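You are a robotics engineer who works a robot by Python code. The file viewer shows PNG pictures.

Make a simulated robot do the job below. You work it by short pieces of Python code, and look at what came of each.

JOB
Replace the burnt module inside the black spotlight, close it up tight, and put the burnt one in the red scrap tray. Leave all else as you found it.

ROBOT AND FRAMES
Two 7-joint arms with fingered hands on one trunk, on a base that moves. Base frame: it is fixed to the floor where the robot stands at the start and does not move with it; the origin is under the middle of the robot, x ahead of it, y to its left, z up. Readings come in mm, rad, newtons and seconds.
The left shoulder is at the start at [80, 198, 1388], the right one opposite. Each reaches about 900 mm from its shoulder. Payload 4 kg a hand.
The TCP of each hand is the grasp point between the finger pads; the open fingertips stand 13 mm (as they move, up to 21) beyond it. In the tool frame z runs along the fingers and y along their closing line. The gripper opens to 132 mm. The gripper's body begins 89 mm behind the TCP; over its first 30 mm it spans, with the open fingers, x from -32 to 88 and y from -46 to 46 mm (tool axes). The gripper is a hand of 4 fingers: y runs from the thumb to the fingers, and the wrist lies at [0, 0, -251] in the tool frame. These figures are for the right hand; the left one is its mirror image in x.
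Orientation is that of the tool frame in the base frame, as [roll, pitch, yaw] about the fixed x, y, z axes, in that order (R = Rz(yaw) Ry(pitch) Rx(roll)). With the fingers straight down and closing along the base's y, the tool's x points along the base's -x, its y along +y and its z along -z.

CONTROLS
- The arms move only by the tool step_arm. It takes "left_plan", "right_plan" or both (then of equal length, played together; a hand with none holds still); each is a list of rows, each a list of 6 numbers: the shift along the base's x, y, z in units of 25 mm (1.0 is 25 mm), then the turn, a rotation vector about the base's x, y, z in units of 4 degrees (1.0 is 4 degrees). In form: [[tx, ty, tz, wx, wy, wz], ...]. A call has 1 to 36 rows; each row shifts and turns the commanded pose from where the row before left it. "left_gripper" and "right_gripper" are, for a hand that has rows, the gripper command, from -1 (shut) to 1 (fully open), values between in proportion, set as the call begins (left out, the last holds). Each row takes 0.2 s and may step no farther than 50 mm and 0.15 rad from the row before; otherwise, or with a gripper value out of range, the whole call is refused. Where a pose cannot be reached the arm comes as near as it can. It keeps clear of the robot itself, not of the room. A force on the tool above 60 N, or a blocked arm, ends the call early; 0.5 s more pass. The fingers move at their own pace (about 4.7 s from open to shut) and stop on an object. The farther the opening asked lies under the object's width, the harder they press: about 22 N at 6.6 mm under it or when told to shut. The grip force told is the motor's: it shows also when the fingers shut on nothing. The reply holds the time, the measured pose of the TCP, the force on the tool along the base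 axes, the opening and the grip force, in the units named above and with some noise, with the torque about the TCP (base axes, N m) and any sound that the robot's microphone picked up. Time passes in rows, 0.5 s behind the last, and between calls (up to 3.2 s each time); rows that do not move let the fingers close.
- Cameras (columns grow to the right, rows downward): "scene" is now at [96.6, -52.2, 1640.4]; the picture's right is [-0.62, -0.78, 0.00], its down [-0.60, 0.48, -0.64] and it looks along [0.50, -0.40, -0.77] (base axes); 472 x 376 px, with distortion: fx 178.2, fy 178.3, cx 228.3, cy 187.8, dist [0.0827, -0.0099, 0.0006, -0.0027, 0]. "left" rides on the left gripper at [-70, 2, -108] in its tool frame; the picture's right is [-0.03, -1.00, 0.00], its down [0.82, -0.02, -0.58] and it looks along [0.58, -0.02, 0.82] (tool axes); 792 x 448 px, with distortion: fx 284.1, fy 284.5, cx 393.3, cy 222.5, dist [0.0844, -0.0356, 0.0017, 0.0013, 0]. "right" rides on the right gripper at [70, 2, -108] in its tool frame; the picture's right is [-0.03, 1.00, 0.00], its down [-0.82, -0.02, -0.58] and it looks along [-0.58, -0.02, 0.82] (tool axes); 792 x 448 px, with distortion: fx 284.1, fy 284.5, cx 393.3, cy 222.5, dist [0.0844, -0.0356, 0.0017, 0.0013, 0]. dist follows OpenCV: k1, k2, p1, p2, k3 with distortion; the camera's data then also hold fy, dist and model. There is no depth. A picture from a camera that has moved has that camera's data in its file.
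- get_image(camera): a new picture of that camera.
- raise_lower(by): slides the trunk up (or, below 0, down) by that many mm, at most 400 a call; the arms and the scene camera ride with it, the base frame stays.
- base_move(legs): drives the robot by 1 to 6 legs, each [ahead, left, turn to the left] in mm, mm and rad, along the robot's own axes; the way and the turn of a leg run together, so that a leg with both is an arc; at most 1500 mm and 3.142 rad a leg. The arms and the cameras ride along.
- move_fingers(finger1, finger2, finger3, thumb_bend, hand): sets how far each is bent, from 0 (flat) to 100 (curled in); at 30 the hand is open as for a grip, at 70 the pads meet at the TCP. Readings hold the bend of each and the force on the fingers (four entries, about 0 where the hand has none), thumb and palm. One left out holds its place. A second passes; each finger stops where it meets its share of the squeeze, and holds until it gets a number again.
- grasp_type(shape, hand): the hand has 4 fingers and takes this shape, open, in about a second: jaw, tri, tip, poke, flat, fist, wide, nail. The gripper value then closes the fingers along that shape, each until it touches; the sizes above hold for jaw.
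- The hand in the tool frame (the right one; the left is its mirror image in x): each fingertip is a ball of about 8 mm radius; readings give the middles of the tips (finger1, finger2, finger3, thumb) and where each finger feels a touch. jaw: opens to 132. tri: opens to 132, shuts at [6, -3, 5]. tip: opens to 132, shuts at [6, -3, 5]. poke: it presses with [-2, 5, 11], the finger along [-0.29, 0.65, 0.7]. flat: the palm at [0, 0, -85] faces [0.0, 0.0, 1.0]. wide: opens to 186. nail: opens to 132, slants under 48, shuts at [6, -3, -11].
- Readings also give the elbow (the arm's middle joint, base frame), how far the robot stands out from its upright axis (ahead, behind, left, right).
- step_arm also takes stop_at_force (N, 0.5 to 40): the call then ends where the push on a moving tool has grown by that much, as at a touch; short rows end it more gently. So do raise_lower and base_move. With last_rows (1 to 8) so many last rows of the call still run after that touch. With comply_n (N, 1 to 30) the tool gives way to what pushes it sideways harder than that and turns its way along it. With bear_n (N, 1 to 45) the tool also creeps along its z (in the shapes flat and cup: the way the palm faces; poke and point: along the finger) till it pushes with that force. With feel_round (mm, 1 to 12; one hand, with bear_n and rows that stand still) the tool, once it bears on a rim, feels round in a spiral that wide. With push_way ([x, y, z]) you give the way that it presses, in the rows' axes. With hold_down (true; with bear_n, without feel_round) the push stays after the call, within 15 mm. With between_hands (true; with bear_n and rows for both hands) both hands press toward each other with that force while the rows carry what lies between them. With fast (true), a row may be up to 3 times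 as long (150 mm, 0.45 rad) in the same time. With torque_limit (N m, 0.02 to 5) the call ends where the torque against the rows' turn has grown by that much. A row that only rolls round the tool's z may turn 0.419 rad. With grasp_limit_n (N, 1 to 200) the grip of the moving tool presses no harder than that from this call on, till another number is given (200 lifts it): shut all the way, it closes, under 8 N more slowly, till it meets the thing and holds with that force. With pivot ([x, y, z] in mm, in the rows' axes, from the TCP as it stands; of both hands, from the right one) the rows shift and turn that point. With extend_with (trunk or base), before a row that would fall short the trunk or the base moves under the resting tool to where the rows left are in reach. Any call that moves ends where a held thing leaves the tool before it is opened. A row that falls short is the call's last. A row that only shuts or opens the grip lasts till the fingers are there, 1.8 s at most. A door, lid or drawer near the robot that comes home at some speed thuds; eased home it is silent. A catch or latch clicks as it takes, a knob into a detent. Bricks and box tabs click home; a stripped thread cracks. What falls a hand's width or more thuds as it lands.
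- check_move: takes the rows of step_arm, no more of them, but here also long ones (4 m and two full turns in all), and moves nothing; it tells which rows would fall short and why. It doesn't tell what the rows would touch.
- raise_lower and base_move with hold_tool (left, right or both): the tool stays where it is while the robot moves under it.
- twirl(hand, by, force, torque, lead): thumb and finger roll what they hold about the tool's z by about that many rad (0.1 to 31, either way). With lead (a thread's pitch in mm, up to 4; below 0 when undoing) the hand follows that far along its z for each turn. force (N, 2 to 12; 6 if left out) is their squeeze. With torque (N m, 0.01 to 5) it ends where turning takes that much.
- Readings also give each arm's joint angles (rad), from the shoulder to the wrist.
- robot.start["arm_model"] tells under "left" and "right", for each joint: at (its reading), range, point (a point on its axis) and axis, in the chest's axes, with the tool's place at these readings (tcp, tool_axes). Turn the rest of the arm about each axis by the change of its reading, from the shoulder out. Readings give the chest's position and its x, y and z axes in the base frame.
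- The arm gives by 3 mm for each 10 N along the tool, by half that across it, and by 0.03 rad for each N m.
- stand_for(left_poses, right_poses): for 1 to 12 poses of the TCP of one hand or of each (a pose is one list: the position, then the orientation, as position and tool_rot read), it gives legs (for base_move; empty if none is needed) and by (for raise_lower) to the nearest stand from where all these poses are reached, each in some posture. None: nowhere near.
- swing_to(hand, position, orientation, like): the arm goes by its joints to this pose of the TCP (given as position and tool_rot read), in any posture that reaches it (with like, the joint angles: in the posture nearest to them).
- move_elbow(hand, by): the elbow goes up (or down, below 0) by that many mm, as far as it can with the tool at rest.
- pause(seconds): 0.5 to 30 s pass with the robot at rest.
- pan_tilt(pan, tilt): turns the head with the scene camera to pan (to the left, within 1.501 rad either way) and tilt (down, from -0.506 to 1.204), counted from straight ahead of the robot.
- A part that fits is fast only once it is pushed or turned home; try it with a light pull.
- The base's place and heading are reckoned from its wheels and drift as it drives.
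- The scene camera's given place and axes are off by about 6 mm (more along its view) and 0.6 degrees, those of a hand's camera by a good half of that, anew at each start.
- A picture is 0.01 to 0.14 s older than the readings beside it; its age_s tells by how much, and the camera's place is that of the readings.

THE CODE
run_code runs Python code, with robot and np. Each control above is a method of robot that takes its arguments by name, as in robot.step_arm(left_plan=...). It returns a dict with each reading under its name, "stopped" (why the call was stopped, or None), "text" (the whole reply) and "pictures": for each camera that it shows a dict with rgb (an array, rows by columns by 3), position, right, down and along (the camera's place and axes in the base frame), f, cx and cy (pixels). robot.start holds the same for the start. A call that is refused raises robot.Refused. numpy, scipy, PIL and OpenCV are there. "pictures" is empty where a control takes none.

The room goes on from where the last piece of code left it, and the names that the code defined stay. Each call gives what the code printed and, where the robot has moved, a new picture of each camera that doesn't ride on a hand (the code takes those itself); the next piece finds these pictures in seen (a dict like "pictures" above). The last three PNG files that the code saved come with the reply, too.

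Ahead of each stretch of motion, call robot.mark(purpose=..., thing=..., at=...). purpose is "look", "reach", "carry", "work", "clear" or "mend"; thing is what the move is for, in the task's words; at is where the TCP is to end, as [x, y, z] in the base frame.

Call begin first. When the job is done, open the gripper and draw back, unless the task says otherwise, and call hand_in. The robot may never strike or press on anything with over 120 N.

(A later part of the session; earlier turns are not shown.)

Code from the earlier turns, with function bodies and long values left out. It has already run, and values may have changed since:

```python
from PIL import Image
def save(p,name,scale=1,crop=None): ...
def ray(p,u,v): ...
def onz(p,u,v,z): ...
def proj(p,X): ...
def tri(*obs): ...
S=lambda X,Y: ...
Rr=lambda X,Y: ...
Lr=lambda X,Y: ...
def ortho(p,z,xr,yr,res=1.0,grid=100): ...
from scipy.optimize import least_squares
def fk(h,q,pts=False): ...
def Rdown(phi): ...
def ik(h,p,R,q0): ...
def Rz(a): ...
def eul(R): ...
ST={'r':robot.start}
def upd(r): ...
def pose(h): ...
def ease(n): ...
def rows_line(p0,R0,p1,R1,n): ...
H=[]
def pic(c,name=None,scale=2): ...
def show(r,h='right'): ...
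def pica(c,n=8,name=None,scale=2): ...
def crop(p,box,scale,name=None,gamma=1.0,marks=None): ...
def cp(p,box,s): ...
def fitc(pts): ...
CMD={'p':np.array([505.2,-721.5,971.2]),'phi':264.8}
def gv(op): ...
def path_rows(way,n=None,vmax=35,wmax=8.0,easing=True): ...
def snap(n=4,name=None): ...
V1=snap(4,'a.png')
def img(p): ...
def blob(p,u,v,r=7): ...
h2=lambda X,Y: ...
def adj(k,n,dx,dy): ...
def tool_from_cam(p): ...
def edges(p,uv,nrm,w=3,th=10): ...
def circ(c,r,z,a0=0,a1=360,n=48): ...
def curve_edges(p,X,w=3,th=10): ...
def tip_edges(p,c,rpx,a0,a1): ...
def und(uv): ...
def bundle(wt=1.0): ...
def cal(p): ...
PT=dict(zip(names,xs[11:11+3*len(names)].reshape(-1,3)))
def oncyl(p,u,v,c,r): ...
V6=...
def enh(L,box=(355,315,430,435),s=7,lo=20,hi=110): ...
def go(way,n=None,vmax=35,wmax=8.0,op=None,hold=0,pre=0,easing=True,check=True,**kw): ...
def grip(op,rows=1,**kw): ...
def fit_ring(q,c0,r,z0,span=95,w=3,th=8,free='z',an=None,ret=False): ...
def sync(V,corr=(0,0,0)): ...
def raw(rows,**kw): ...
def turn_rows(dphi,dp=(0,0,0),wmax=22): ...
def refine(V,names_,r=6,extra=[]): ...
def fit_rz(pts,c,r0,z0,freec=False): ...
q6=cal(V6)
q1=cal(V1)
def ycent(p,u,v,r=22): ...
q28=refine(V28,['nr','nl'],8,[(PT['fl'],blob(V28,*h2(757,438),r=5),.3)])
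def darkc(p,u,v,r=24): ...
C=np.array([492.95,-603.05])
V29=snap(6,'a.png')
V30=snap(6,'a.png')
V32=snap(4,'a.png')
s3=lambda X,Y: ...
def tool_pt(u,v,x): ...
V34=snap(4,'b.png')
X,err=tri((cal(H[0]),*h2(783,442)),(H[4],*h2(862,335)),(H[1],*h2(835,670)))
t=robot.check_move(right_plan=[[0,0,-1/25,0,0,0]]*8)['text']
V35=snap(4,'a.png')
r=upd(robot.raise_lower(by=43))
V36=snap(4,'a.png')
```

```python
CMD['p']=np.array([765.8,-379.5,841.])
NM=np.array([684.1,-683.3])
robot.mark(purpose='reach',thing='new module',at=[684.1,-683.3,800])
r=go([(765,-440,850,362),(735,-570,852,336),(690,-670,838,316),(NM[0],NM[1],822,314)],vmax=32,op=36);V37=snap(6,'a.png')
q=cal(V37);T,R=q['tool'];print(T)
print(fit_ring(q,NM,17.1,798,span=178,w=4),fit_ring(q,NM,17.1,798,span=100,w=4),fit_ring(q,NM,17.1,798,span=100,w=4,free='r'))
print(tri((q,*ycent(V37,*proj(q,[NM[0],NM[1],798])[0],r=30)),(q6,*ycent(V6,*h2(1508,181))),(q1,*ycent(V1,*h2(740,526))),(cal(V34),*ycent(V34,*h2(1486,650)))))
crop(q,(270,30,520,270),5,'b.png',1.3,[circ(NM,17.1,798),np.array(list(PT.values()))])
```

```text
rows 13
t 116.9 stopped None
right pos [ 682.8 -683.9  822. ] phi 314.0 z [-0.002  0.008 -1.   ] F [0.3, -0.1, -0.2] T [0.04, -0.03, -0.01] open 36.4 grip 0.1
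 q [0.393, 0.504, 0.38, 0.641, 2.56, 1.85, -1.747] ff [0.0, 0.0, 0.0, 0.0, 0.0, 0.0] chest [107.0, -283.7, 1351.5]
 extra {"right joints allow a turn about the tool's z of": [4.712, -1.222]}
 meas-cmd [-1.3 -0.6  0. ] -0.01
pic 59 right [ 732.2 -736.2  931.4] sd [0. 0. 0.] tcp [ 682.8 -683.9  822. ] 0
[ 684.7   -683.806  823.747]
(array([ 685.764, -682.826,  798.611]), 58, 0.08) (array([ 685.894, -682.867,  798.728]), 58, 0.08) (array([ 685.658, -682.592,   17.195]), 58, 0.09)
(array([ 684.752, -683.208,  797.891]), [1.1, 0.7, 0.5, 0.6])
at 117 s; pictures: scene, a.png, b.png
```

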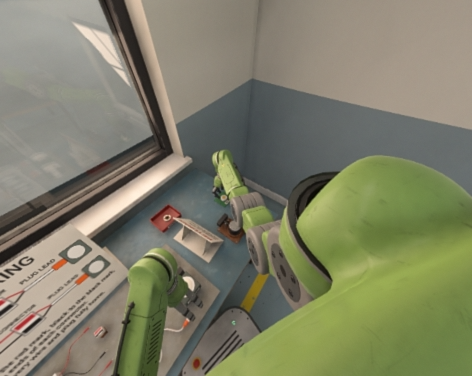

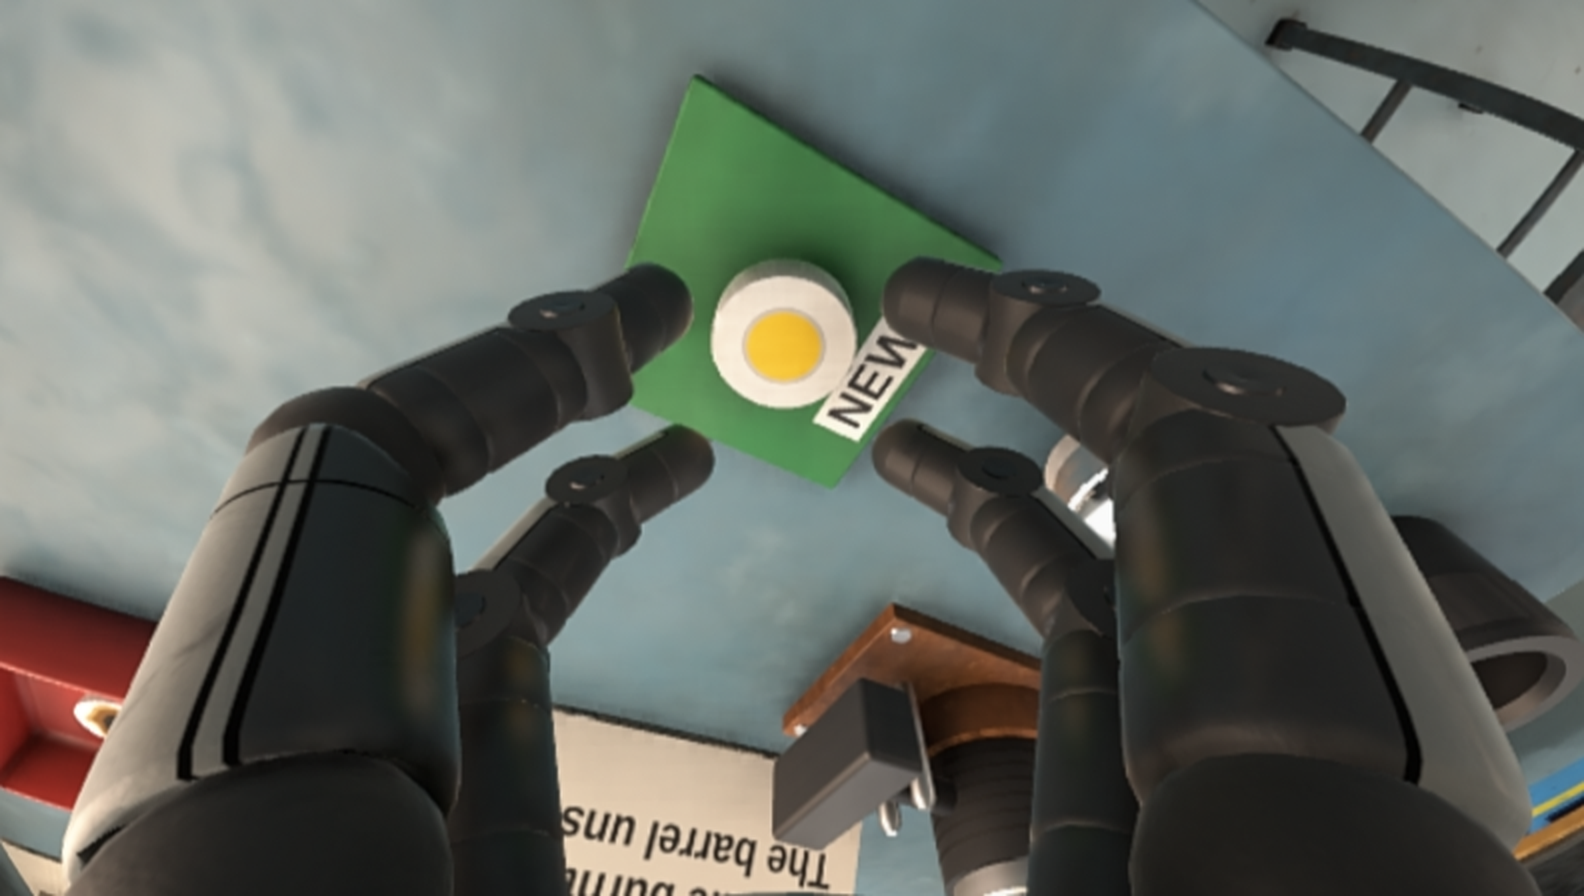

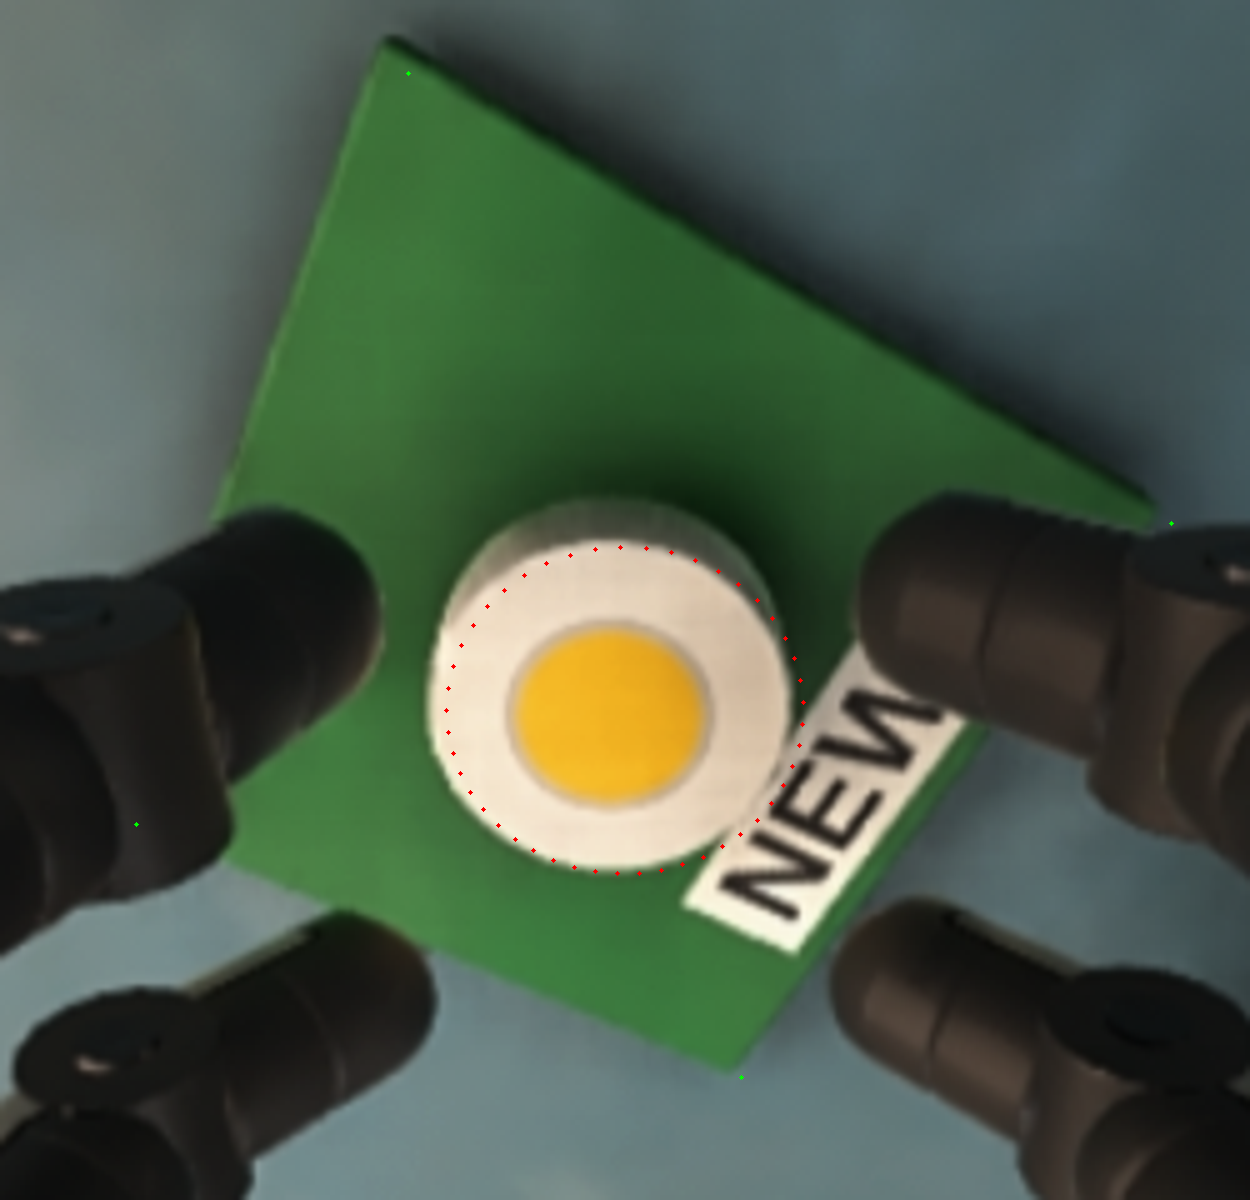

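```python
def in_tool(V,r,zt,span=60,w=3,an=None):
    q=cal(V);T,R=q['tool'];c1=fit_ring(q,(T+R[:,2]*zt)[:2],r,T[2]-zt,span=span,w=w,an=an);return R.T@(c1[0]-T),c1[0]-T,c1[1:]
for V in (V29,V30,V32,V34,V35): print(in_tool(V,17.1,2.5,span=178))
CMD['p']=T.copy()
r=go([(685.8,-682.85,801.2,314)],vmax=6,stop_at_force=2.5);V38=snap(6,'a.png')
print(in_tool(V38,17.1,2.5,span=178))
```

```text
(array([0.315, 0.819, 2.535]), array([-0.852,  0.209, -2.536]), (52, 0.09))
(array([-0.91 ,  1.088,  2.726]), array([-0.373,  1.36 , -2.73 ]), (60, 0.05))
(array([-0.909,  1.072,  3.082]), array([-0.361,  1.356, -3.084]), (56, 0.07))
(array([-0.373,  0.975,  2.306]), array([-0.133, -1.027, -2.309]), (50, 0.07))
(array([-0.544,  1.057,  2.449]), array([-0.278, -1.149, -2.452]), (52, 0.06))
rows 5
t 118.7 stopped stopped in row 5 (right hand): the force on the tool changed by as much as was asked; the commanded pose now lies on the row's line, as far along as the tool got
right pos [ 684.  -681.9  800.7] phi 314.0 z [-0.002  0.005 -1.   ] F [0.2, 0.0, 1.7] T [0.02, 0.04, -0.04] open 36.4 grip 0.1
 q [0.389, 0.555, 0.298, 0.599, 2.606, 1.751, -1.7] ff [0.2, 0.7, 0.0, 0.0, 0.0, 0.1] chest [106.7, -283.4, 1351.5]
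 extra {'right_touch': [[22.4, 24.3, 13.9], [-15.7, 25.1, 14.7], None, None], "right joints allow a turn about the tool's z of": [4.712, -1.396], 'stopped in row 5 (right hand)': "the force on the tool changed by as much as was asked; the commanded pose now lies on the row's line, as far along as the tool got"}
pic 60 right [ 731.4 -735.6  909.3] sd [0. 0. 0.] tcp [ 684.  -681.9  800.7] 0
(array([0.337, 0.441, 3.468]), array([-0.093, -0.526, -3.471]), (58, 0.05))
at 119 s; pictures: scene, a.png
```

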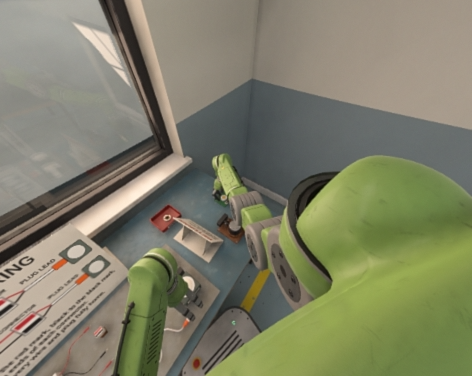

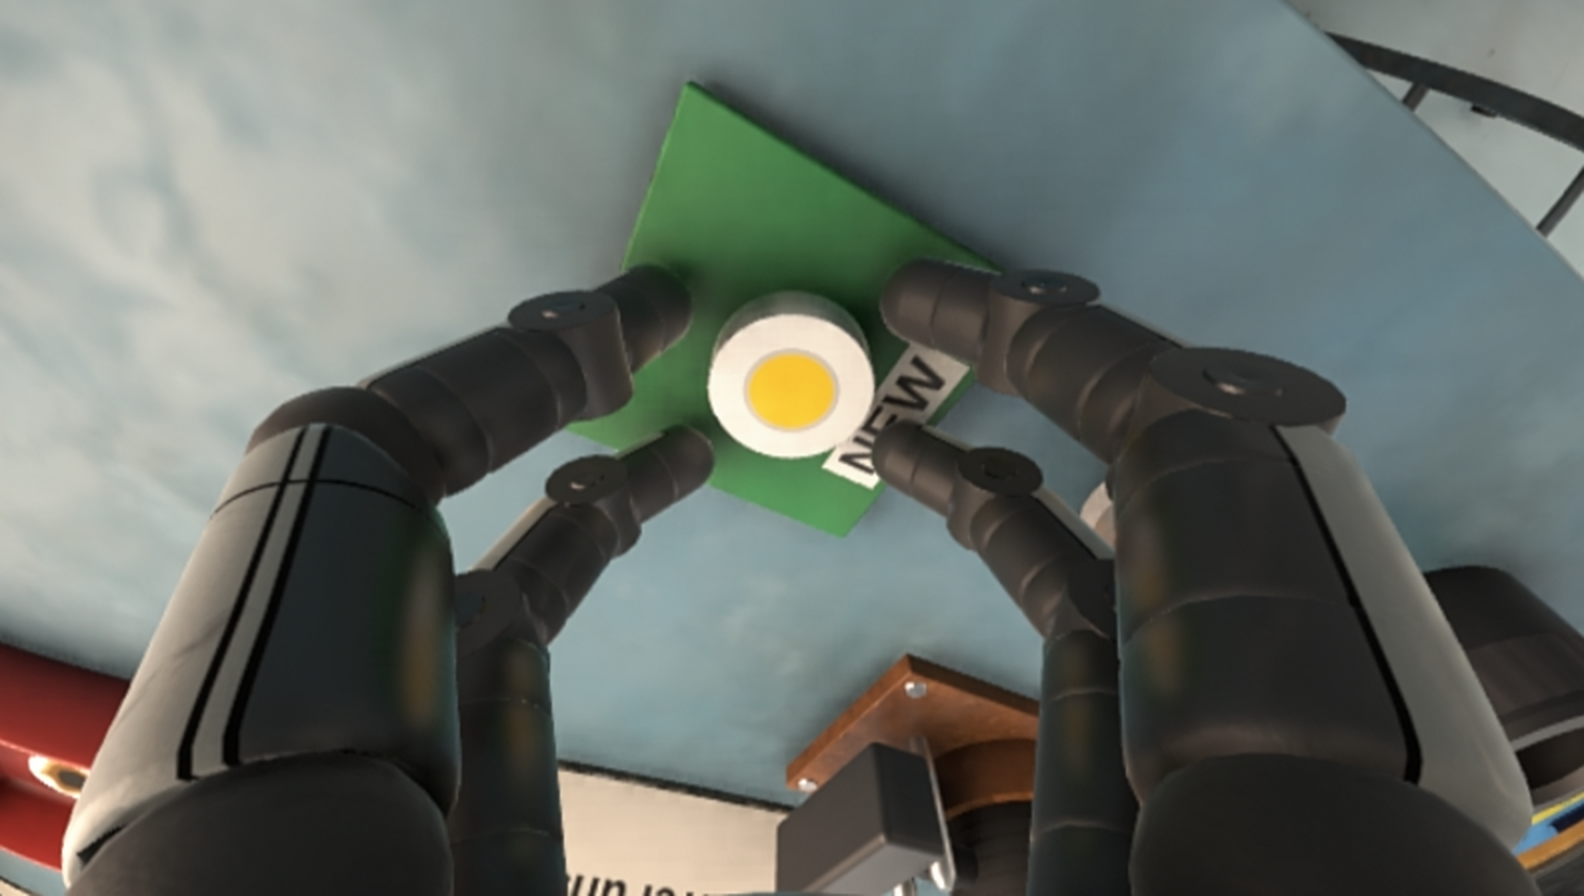

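```python
q=cal(V38);T,R=q['tool'];cc=(T+in_tool(V38,17.1,2.5,span=178)[1]);print([oncyl(q,*h2(791,y),cc[:2],17.1)-T for y in (291.5,313.5)])
CMD['p']=np.array([684.3,-682.7,801.3]);CMD['phi']=314.
r=raw([[0,-.3/25,0,0,0,0],[0]*6,[0]*6,[0,0,-.3/25,0,0,0],[0,0,-.3/25,0,0,0]]+[[0]*6]*4,right_gripper=-1,grasp_limit_n=6);V39=snap(4);print(r['right_fingertips'],in_tool(V39,17.1,2.5,span=178))
if 10<r['right_opening']<24 and min(np.array(r['right_finger forces'])[[0,1,2,4]])>1:
    robot.mark(purpose='carry',thing='new module',at=[493,-603,867])
    r=raw([[0,0,3/25,0,0,0]]+[[0,0,5/25,0,0,0]]*2);V40=snap(4,'a.png');print(r['right_fingertips'],in_tool(V40,17.1,2.5,span=178))
```

```text
[array([ 11.511, -13.086, -15.224]), array([ 11.537, -13.062,  -3.88 ])]
t 121.7 stopped None
right pos [ 684.2 -682.1  800.5] phi 314.0 z [-0.002  0.005 -1.   ] F [0.3, 0.1, 1.1] T [0.0, -0.01, -0.03] open 13.8 grip 6.0
 q [0.391, 0.555, 0.297, 0.599, 2.606, 1.751, -1.7] ff [7.0, 5.0, 6.6, 0.1, 6.0, 0.0] chest [106.9, -283.4, 1351.5]
 extra {'left_mean force': [-0.09, -0.08, -0.2], 'right_mean force': [-0.28, -0.1, 0.19], 'right_touch': [[14.8, 9.8, 5.6], [-13.0, 9.4, 4.8], [-13.4, -9.9, 5.1], [15.4, -11.0, 5.4]], "right joints allow a turn about the tool's z of": [4.712, -1.396]}
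 cmd {'p': array([ 684.3, -683. ,  800.7]), 'phi': np.float64(314.0)}
pic 61 right [ 731.4 -735.9  909.2] sd [0. 0. 0.] tcp [ 684.2 -682.1  800.5] 0
[[18.3, 14.1, 5.5], [-17.6, 11.5, 5.7], [-17.6, -11.8, 5.2], [19.1, -15.3, 5.3]] (array([ 0.991, -0.625,  3.412]), array([ 1.13 , -0.252, -3.416]), (47, 0.09))
t 122.7 stopped None
right pos [ 683.9 -682.   814.6] phi 314.0 z [-0.002  0.005 -1.   ] F [0.2, -0.2, 0.6] T [0.03, -0.03, 0.04] open 13.8 grip 6.1
 q [0.391, 0.527, 0.344, 0.623, 2.581, 1.806, -1.724] ff [7.2, 5.0, 6.5, 0.0, 6.0, 0.0] chest [106.8, -283.4, 1351.5]
 extra {'right_touch': [[14.9, 9.6, 5.0], [-12.6, 8.6, 4.5], [-12.5, -10.2, 5.0], [15.4, -10.8, 4.9]], "right joints allow a turn about the tool's z of": [4.712, -1.222]}
 cmd {'p': array([ 684.3, -683. ,  813.7]), 'phi': np.float64(314.0)}
pic 62 right [ 731.3 -735.1  922.6] sd [0. 0. 0.] tcp [ 683.9 -682.   814.6] 0
[[18.3, 14.1, 5.5], [-17.6, 11.5, 5.7], [-17.6, -11.8, 5.2], [19.1, -15.3, 5.3]] (array([ 0.802, -0.674,  3.804]), array([ 1.029, -0.077, -3.808]), (47, 0.08))
at 123 s; pictures: scene, a.png
```

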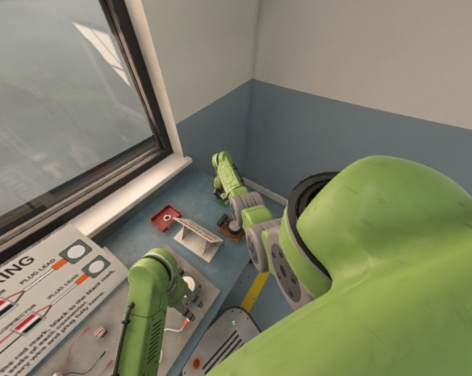

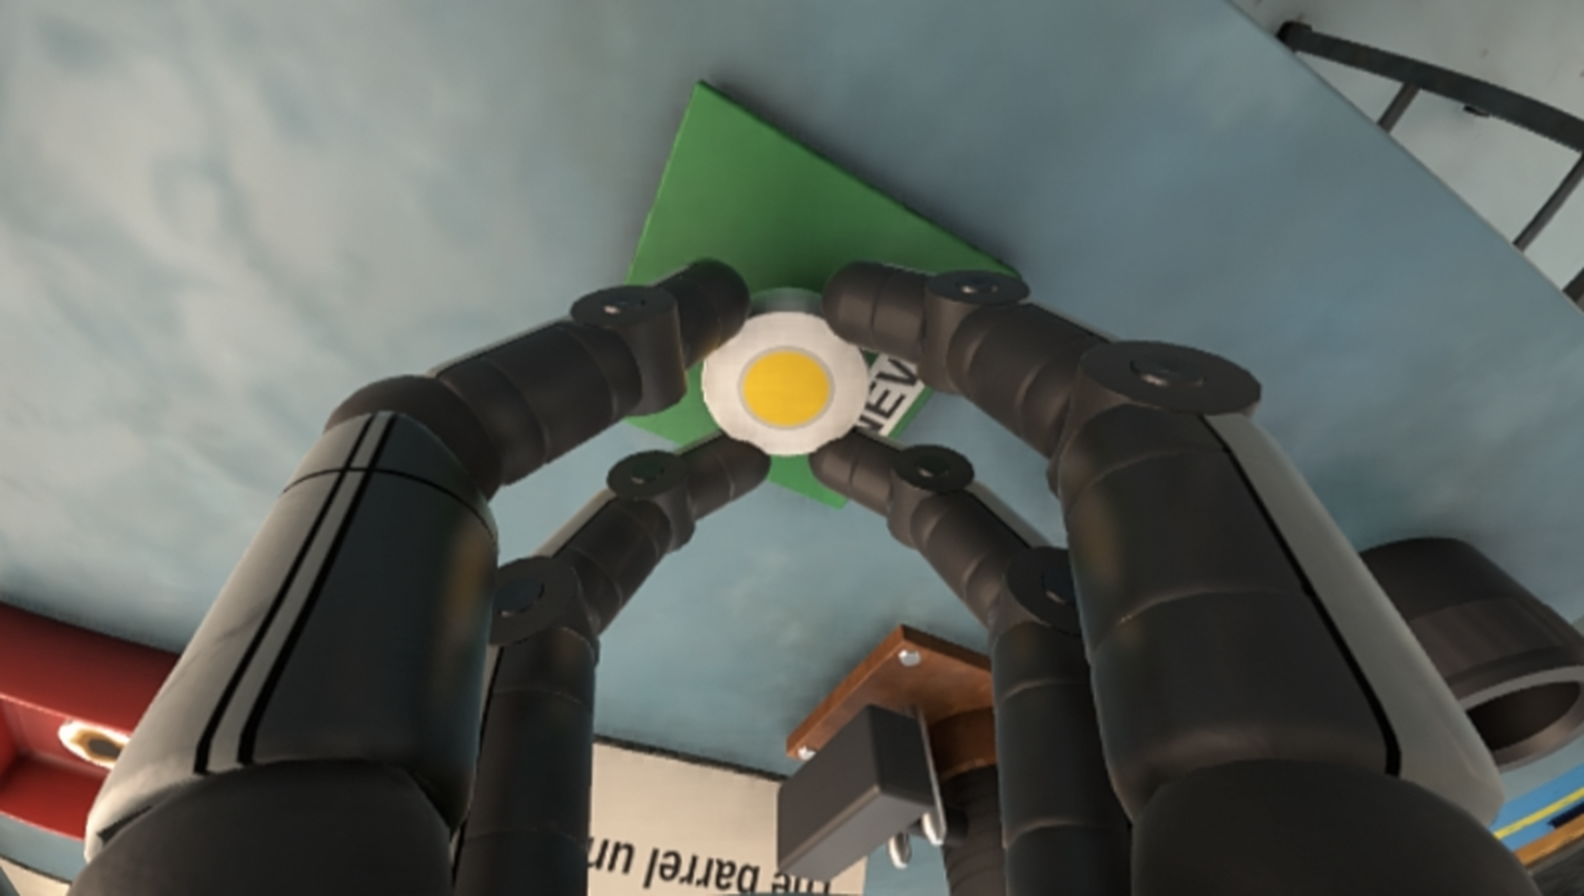

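```python
L15=pica('left',8);crop(L15,(360,355,425,425),12,'c.png',1.0)
r=go([(670,-684,852,310),(590,-682,886,296),(515,-670,888,285)],vmax=26);V41=snap(6);print(in_tool(V41,17.1,3,span=178))
q41=refine(V41,['nr'],7);crop(q41,(300,120,500,330),6,'a.png',1.3)
r=go([(497,-620,886,284),(C[0]-.9,C[1]+.9,880,284)],vmax=22);V42=snap(6);print(in_tool(V42,17.1,3,span=178))
q42=cal(V42);crop(q42,(220,20,520,260),5,'b.png',1.0,[circ(C,25.2,851.3),np.array(list(PT.values()))])
```

```text
pic 63 left [ 366.6 -209.5 1041.3] sd [0. 0. 0.] tcp [ 683.9 -682.   814.6] 0
rows 11
t 125.3 stopped None
right pos [ 516.2 -670.7  887.5] phi 285.1 z [-0.002 -0.    -1.   ] F [-0.8, -0.1, -0.1] T [0.02, 0.03, -0.01] open 14.9 grip 5.5
 q [0.524, -0.314, 0.962, 1.239, 2.222, 2.414, -1.709] ff [7.3, 5.0, 6.8, 0.1, 7.4, 0.0] chest [106.5, -282.1, 1350.9]
 extra {'right_touch': [[14.9, 10.3, 4.5], [-13.1, 8.3, 4.8], [-12.8, -11.6, 4.5], [15.0, -11.6, 4.9]], "right joints allow a turn about the tool's z of": [5.061, -1.396]}
 meas-cmd [ 1.2 -0.7 -0.5] 0.11
pic 64 right [ 532.6 -739.   996.3] sd [0. 0. 0.] tcp [ 516.2 -670.7  887.5] 0
(array([ 0.88 , -0.613,  3.209]), array([ 0.825, -0.679, -3.211]), (47, 0.1))
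refine [-0.726  1.672  0.898  0.65   0.408 -0.233] [0.112 0.697]
rows 4
t 126.6 stopped None
right pos [ 490.7 -601.7  878.9] phi 284.4 z [-0.    -0.001 -1.   ] F [0.1, 1.1, -0.2] T [0.02, 0.03, -0.01] open 14.6 grip 6.1
 q [0.384, -0.497, 0.96, 1.426, 2.217, 2.421, -1.559] ff [7.4, 5.0, 7.0, 0.0, 7.3, 0.0] chest [106.5, -281.9, 1350.9]
 extra {'right_touch': [[15.1, 9.9, 4.9], [-13.0, 8.6, 5.1], [-13.4, -10.2, 4.1], [15.3, -10.6, 5.8]], "right joints allow a turn about the tool's z of": [4.887, -1.571]}
 meas-cmd [-1.35  0.45 -1.1 ] 0.37
pic 65 right [ 506.6 -670.9  987.2] sd [0. 0. 0.] tcp [ 490.7 -601.7  878.9] 0
(array([ 0.434, -0.586,  4.128]), array([ 0.666, -0.267, -4.13 ]), (46, 0.07))
at 127 s; pictures: scene, c.png, a.png, b.png
```

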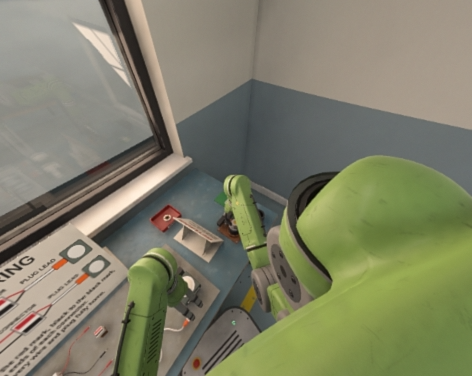

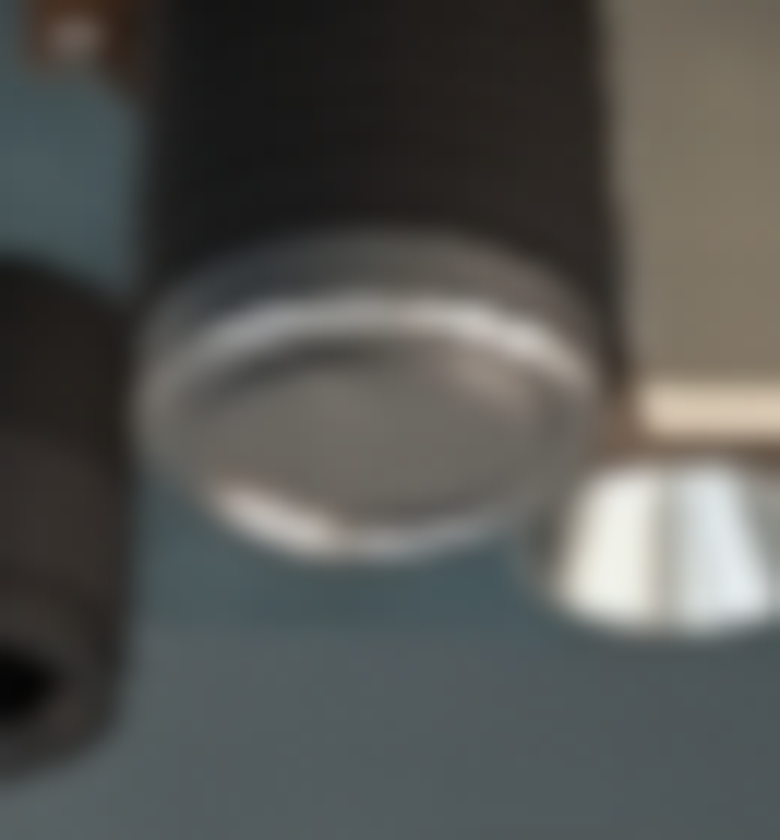

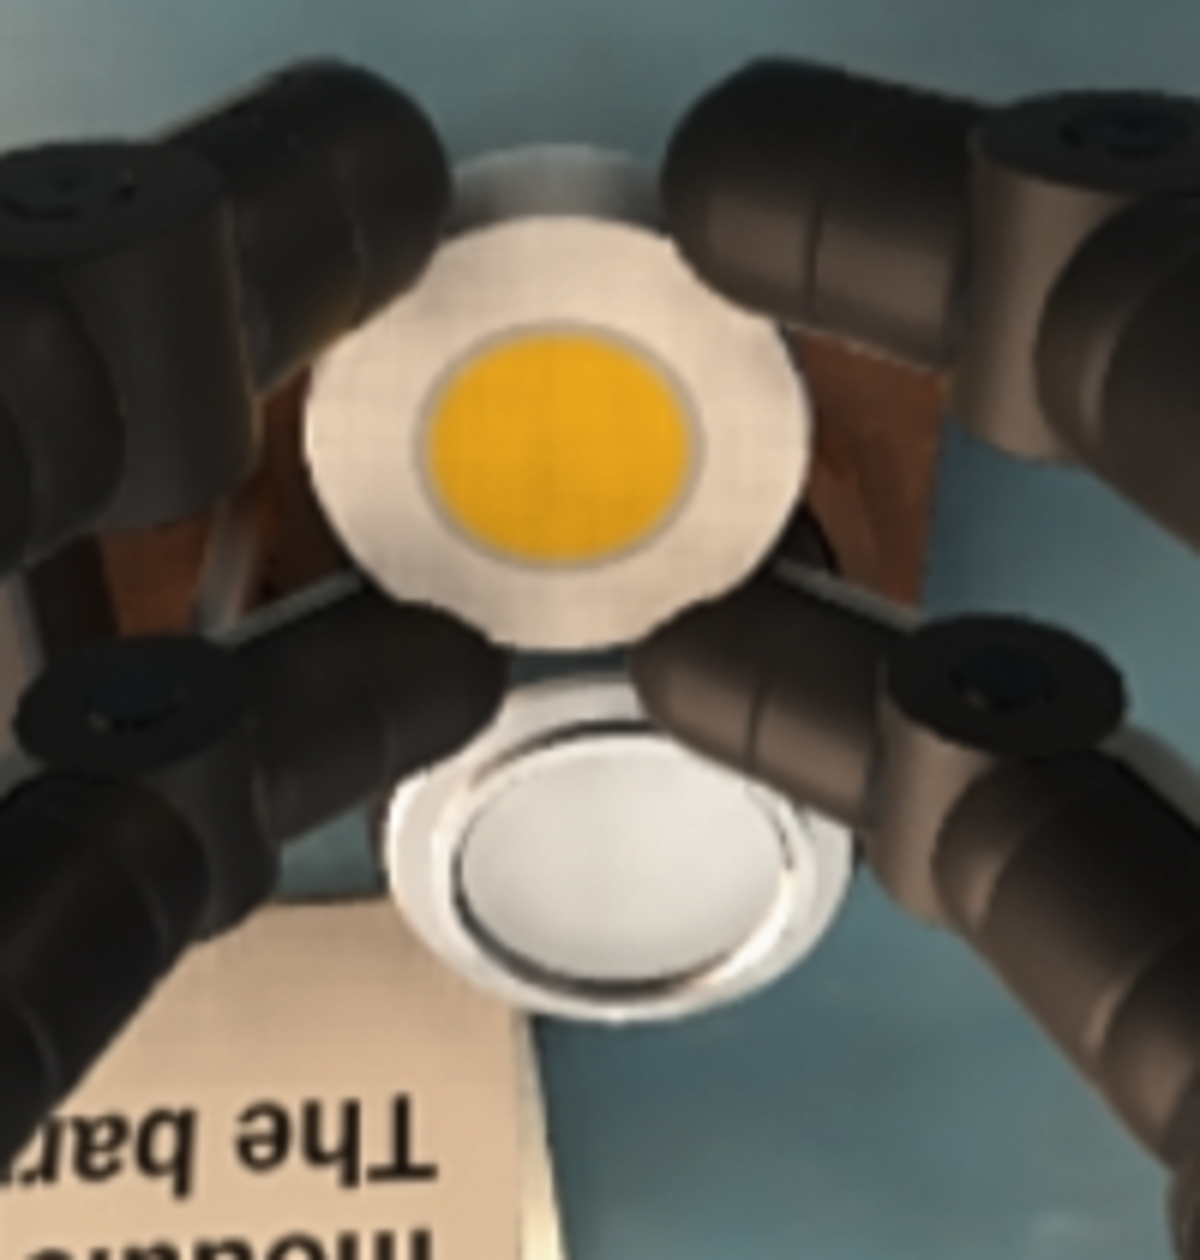

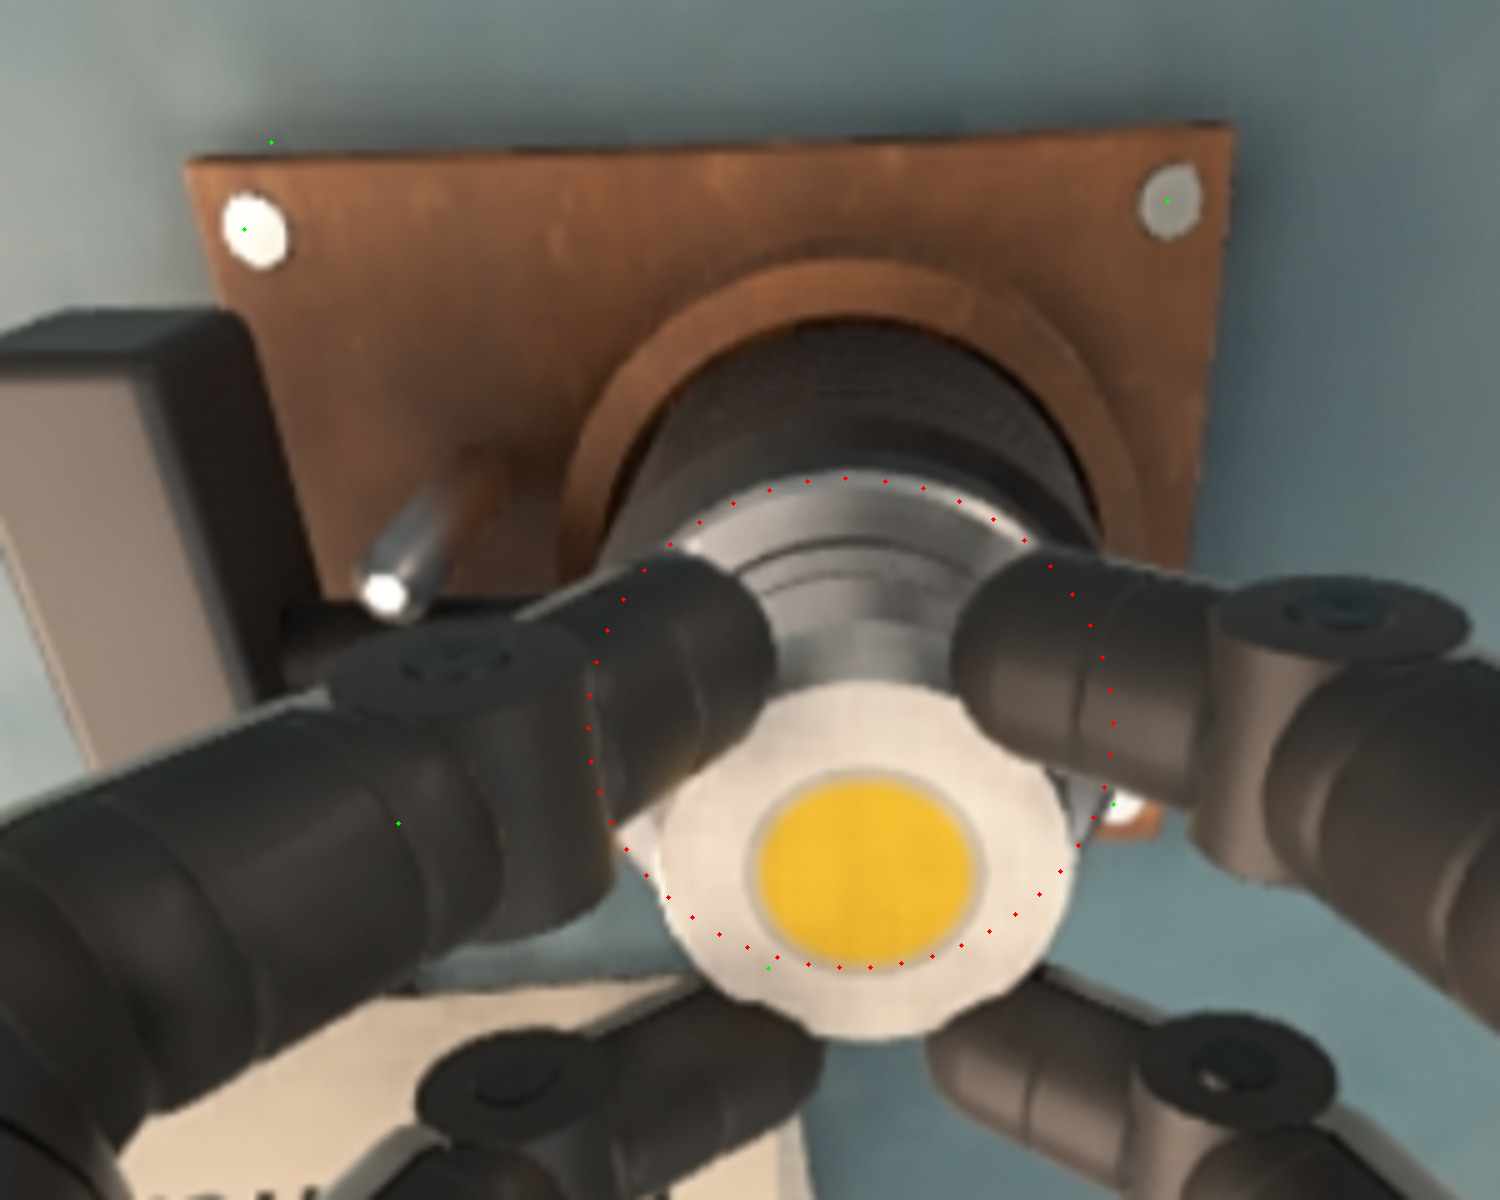

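```python
def fit_fixed(q,c0,r,z,arcs,w=2.5,th=6,dbg=None):
    c=np.array(c0[:2],float)
    for ww in (w,1.5,1.5):
        E=np.vstack([x for x in [curve_edges(q,circ(c,r,z,a0,a1,int(abs(a1-a0)/2)+3),ww,th) for a0,a1 in arcs] if len(x)])
        W=und(E)@np.array([q['right'],q['down'],q['along']]);o=q['position'];Q=(o+W*((z-o[2])/W[:,2])[:,None])[:,:2]
        s=least_squares(lambda x:np.linalg.norm(Q-x,axis=1)-r,c,loss='cauchy',f_scale=.15);c=s.x
    return c,len(E),round(float(np.median(np.abs(s.fun))),2)
q29=refine(V29,['nr'],9,[(PT['fl'],blob(V29,*h2(756,470),r=5),.3)]);q42=refine(V42,['nr','fr'],10);print(q42['tool'][0])
print('V28 full',fit_fixed(q28,C,25.4,851,[(235-130,235+130)]),'near',fit_fixed(q28,C,25.4,851,[(235-38,235+38)]))
print('V29 near',fit_fixed(q29,C,25.4,851,[(235-38,235+38)]),'mod',fit_fixed(q29,C,17.1,863.5,[(0,358)]))
print('V41',fit_fixed(q41,C,25.4,851,[(105-85,105+85),(285-10,285+10)]))
print('V42 near',fit_fixed(q42,C,25.4,851,[(284-38,284+38)]),fit_fixed(q42,C,25.4,851,[(284-38,284+38),(284+112,284+124)]))
T,R=q42['tool']
for zt in (3,3.5,4): print(zt,fit_fixed(q42,T[:2],17.1,T[2]-zt,[(284-18,284+18),(284+70,284+115),(284+165,284+195),(284+245,284+290)]))
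Image.fromarray(np.hstack([ortho(q_,853,(C[0]-32,C[0]+32),(C[1]-32,C[1]+32),.11,10) for q_ in (q28,q41,q42)])).save('a.png')
```

```text
refine [-0.137  0.283 -0.056  0.065  0.048 -0.072] [ 0.077  0.041 -0.017 -0.035]
refine [ 0.75   0.038  0.696 -0.065 -0.312 -0.504] [ 0.227  0.368 -0.411 -0.282]
[ 491.537 -602.718  879.744]
V28 full (array([ 492.85 , -603.245]), 121, 0.11) near (array([ 492.865, -603.243]), 41, 0.02)
V29 near (array([ 492.709, -603.518]), 40, 0.03) mod (array([ 492.892, -603.013]), 155, 0.07)
V41 (array([ 492.474, -601.391]), 97, 0.13)
V42 near (array([ 493.41 , -603.252]), 41, 0.03) (array([ 493.476, -603.23 ]), 50, 0.05)
3 (array([ 492.439, -603.448]), 88, 0.15)
3.5 (array([ 492.315, -603.278]), 85, 0.15)
4 (array([ 492.204, -603.071]), 85, 0.08)
at 127 s; pictures: a.png
```

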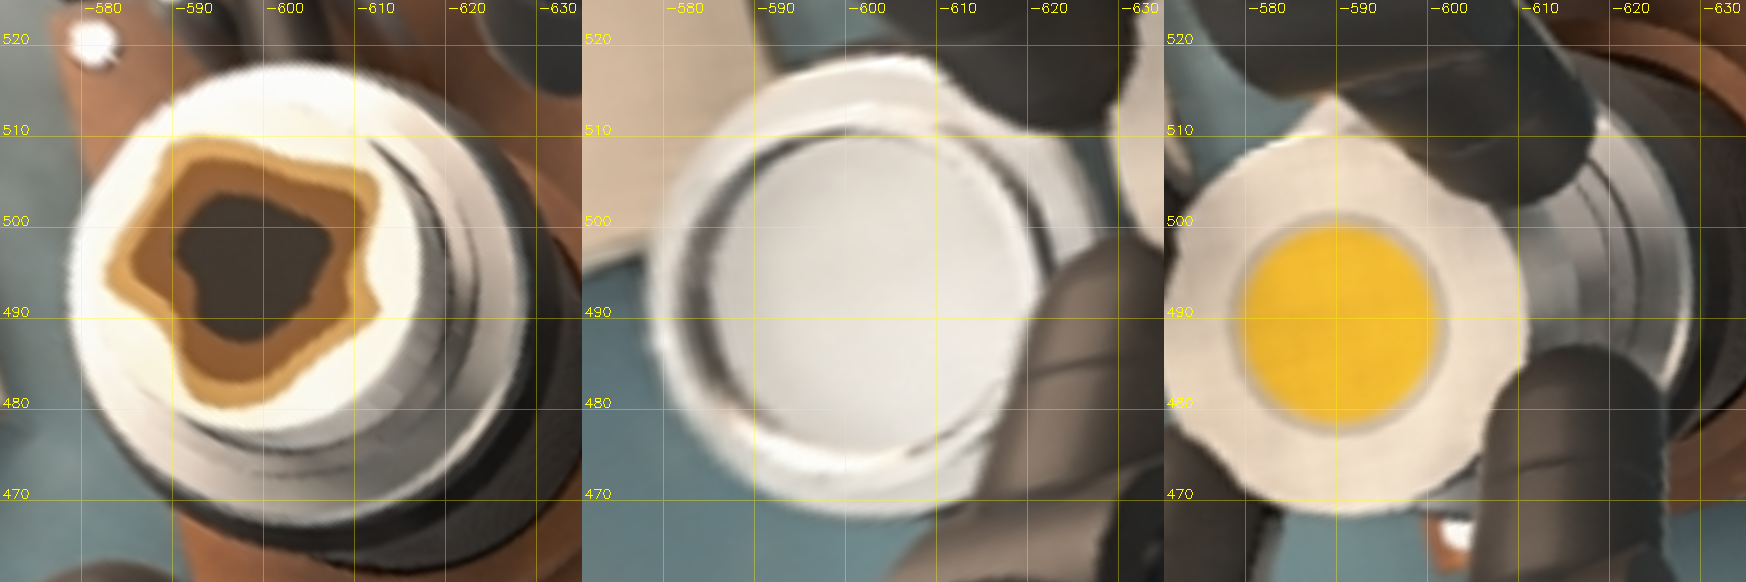

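```python
CMD['p']=T.copy();CMD['phi']=284.
r=go([(T[0]+1.15,T[1]+.2,871,284)],n=3);V43=snap(6)
def seat_check(V,zt=3.6):
    q=refine(V,['nr','fr'],10);T,R=q['tool'];print(T)
    n=fit_fixed(q,C,25.4,851,[(284-30,284+30)]);m=fit_fixed(q,T[:2]+[.8,-.5],17.1,T[2]-zt,[(284-18,284+18),(284+70,284+115),(284+165,284+195),(284+245,284+290)])
    print('neck',n,'module',m,'diff',n[0]-m[0]);return q,n[0],m[0]
q43,n_,m_=seat_check(V43)
crop(q43,(315,85,475,240),8,'a.png',1.0,[circ(n_,17.9,854,200,370,30),circ(m_,17.1,q43['tool'][0][2]-15.3,200,370,30)])
L16=pica('left',8);crop(L16,(360,355,425,425),12,'c.png',1.0)
```

```text
rows 3
t 127.7 stopped None
right pos [ 491.9 -601.9  870.4] phi 284.4 z [-0.001  0.001 -1.   ] F [0.4, 0.6, 0.2] T [0.01, 0.0, 0.01] open 14.5 grip 6.1
 q [0.38, -0.478, 0.929, 1.421, 2.239, 2.389, -1.534] ff [7.7, 4.6, 7.2, 0.0, 7.0, 0.0] chest [106.5, -282.0, 1350.9]
 extra {'right_touch': [[15.7, 10.2, 5.1], [-13.0, 8.3, 4.9], [-13.2, -10.2, 5.3], [15.3, -10.7, 5.1]], "right joints allow a turn about the tool's z of": [4.887, -1.571]}
 meas-cmd [-0.787  0.618 -0.6  ] 0.37
pic 66 right [ 509.7 -670.2  979.2] sd [0. 0. 0.] tcp [ 491.9 -601.9  870.4] 0
refine [-0.291 -0.653  0.223 -0.226  0.115 -0.468] [ 0.211  0.185 -0.093 -0.266]
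[ 493.533 -602.431  871.456]
neck (array([ 493.42 , -603.242]), 33, 0.04) module (array([ 494.29 , -602.981]), 89, 0.15) diff [-0.87  -0.261]
pic 67 left [ 366.6 -209.1 1041.2] sd [0. 0. 0.] tcp [ 491.9 -601.9  870.4] 0
at 128 s; pictures: scene, a.png, c.png
```

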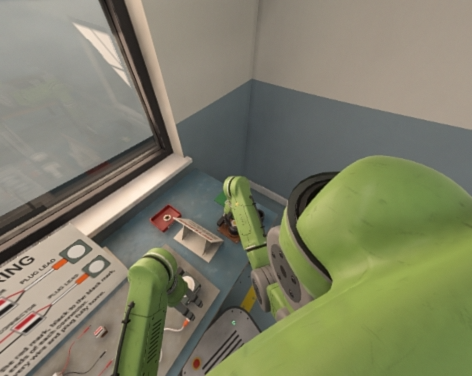

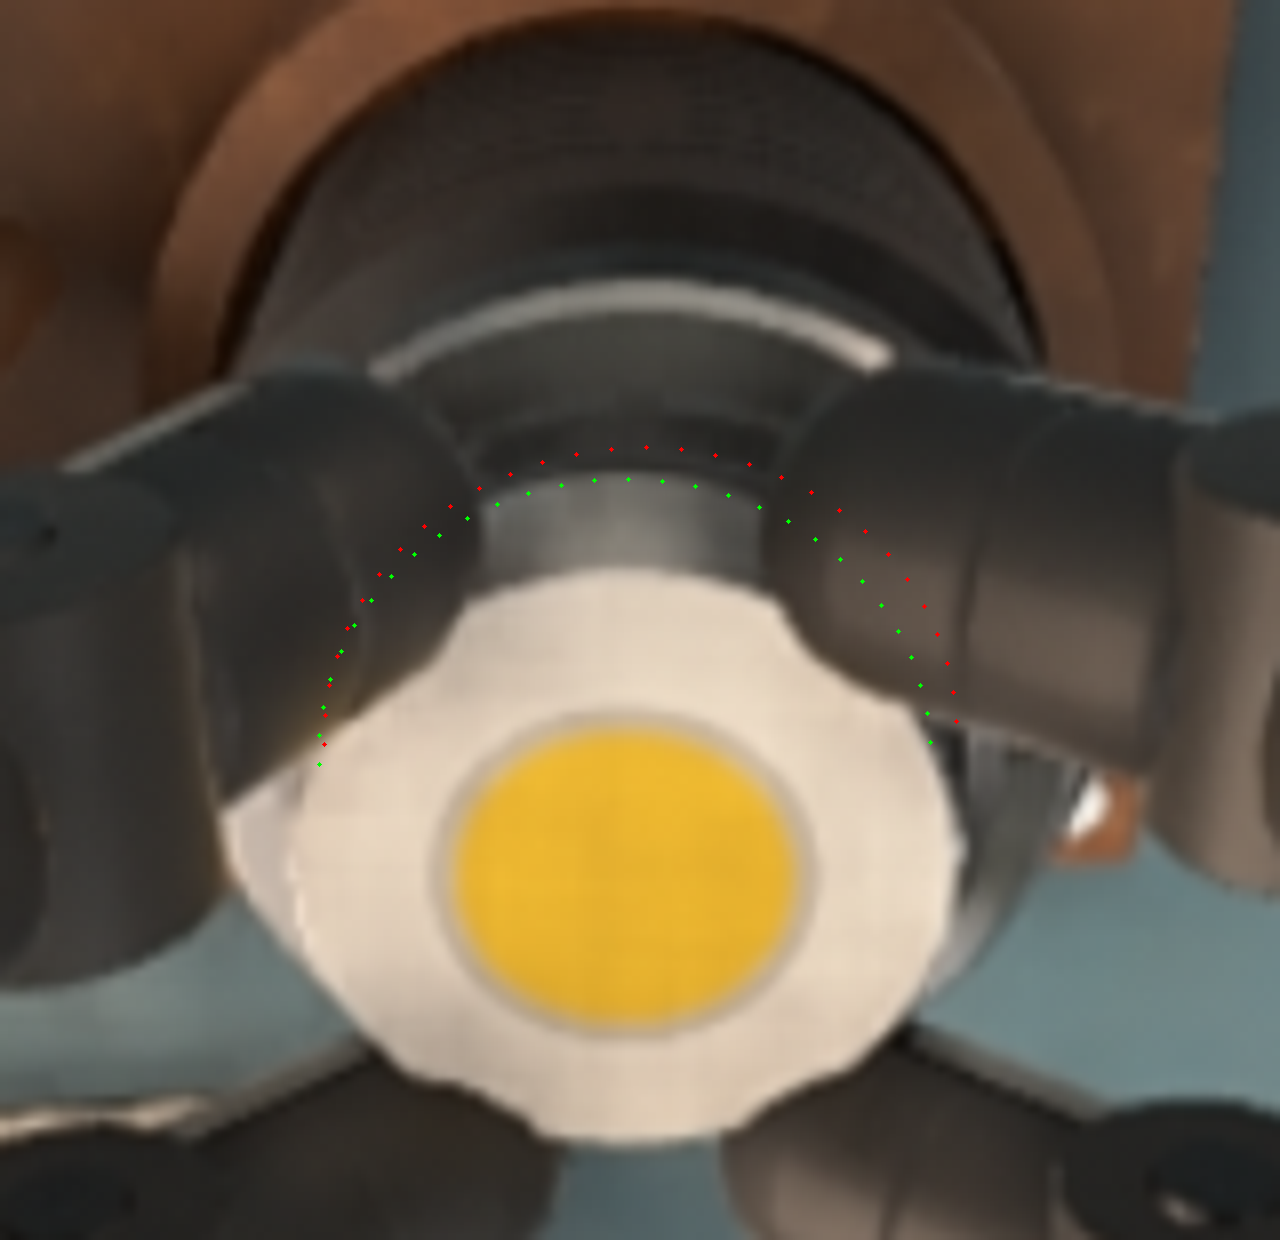

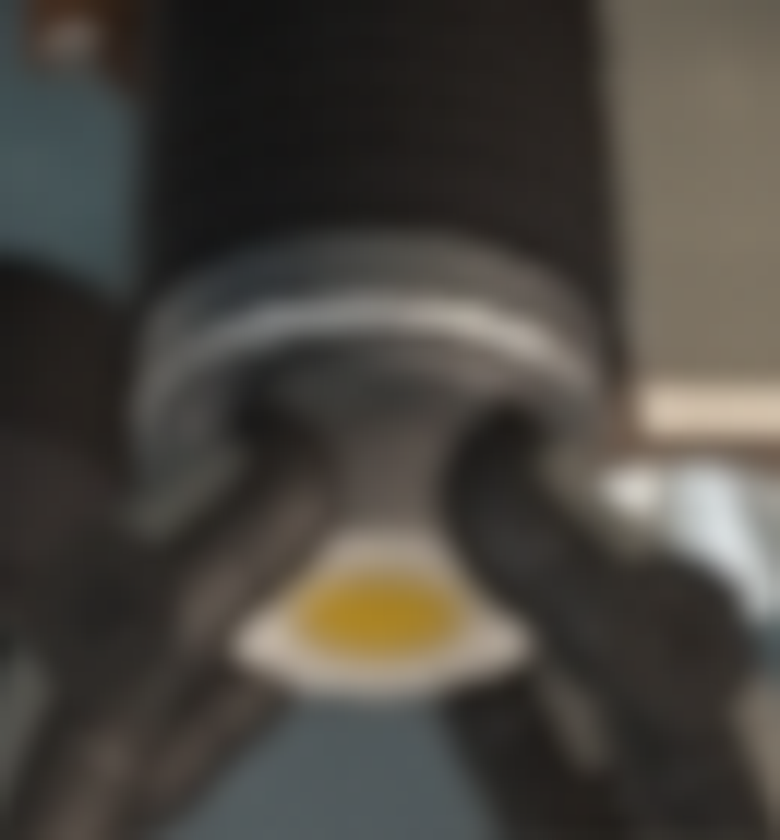

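```python
CMD['p']=q43['tool'][0].copy()
r=raw([[-.8/25,-.1/25,-.3/25,0,0,0]]+[[0,0,-.6/25,0,0,0]]*9,stop_at_force=2.0);V44=snap(6);print(r['right_fingertips'])
q44,n_,m_=seat_check(V44);print(in_tool(V44,17.1,3,span=178))
crop(q44,(315,85,475,240),8,'a.png',0.8,[circ(n_,17.9,854,200,370,30),circ(n_,17.1,863.5)])
L17=pica('left',8);crop(L17,(360,355,425,425),12,'c.png',1.0)
```

```text
t 129.8 stopped stopped in row 8 (right hand): the force on the tool changed by as much as was asked; the commanded pose now lies on the row's line, as far along as the tool got
right pos [ 492.1 -601.   868.5] phi 284.4 z [-0.001  0.001 -1.   ] F [-0.8, -0.3, -1.9] T [-0.01, 0.0, -0.01] open 14.8 grip 6.1
 q [0.38, -0.475, 0.92, 1.422, 2.246, 2.379, -1.527] ff [7.5, 4.7, 6.8, 0.0, 7.4, 0.0] chest [106.6, -282.0, 1350.8]
 extra {'right_touch': [[14.9, 10.2, 4.7], [-13.6, 9.4, 4.7], [-13.0, -11.5, 4.6], [14.4, -10.1, 4.8]], "right joints allow a turn about the tool's z of": [4.712, -1.571], 'stopped in row 8 (right hand)': "the force on the tool changed by as much as was asked; the commanded pose now lies on the row's line, as far along as the tool got"}
 cmd {'p': array([ 493.533, -602.431,  871.456]), 'phi': np.float64(284.0)}
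pic 68 right [ 508.6 -671.4  977. ] sd [0. 0. 0.] tcp [ 492.1 -601.   868.5] 0
[[18.3, 14.1, 5.5], [-17.6, 11.5, 5.7], [-18.5, -13.5, 4.6], [19.1, -15.3, 5.3]]
refine [ 0.51   0.868  0.169  0.226 -0.169 -0.087] [-0.073  0.198 -0.097 -0.027]
[ 493.374 -602.186  869.133]
neck (array([ 493.337, -603.217]), 33, 0.03) module (array([ 494.068, -602.629]), 86, 0.08) diff [-0.732 -0.588]
(array([ 0.549, -0.608,  3.746]), array([ 0.718, -0.368, -3.749]), (47, 0.11))
pic 69 left [ 366.8 -209.1 1041.2] sd [0. 0. 0.] tcp [ 492.1 -601.   868.5] 0
at 130 s; pictures: scene, a.png, c.png
```

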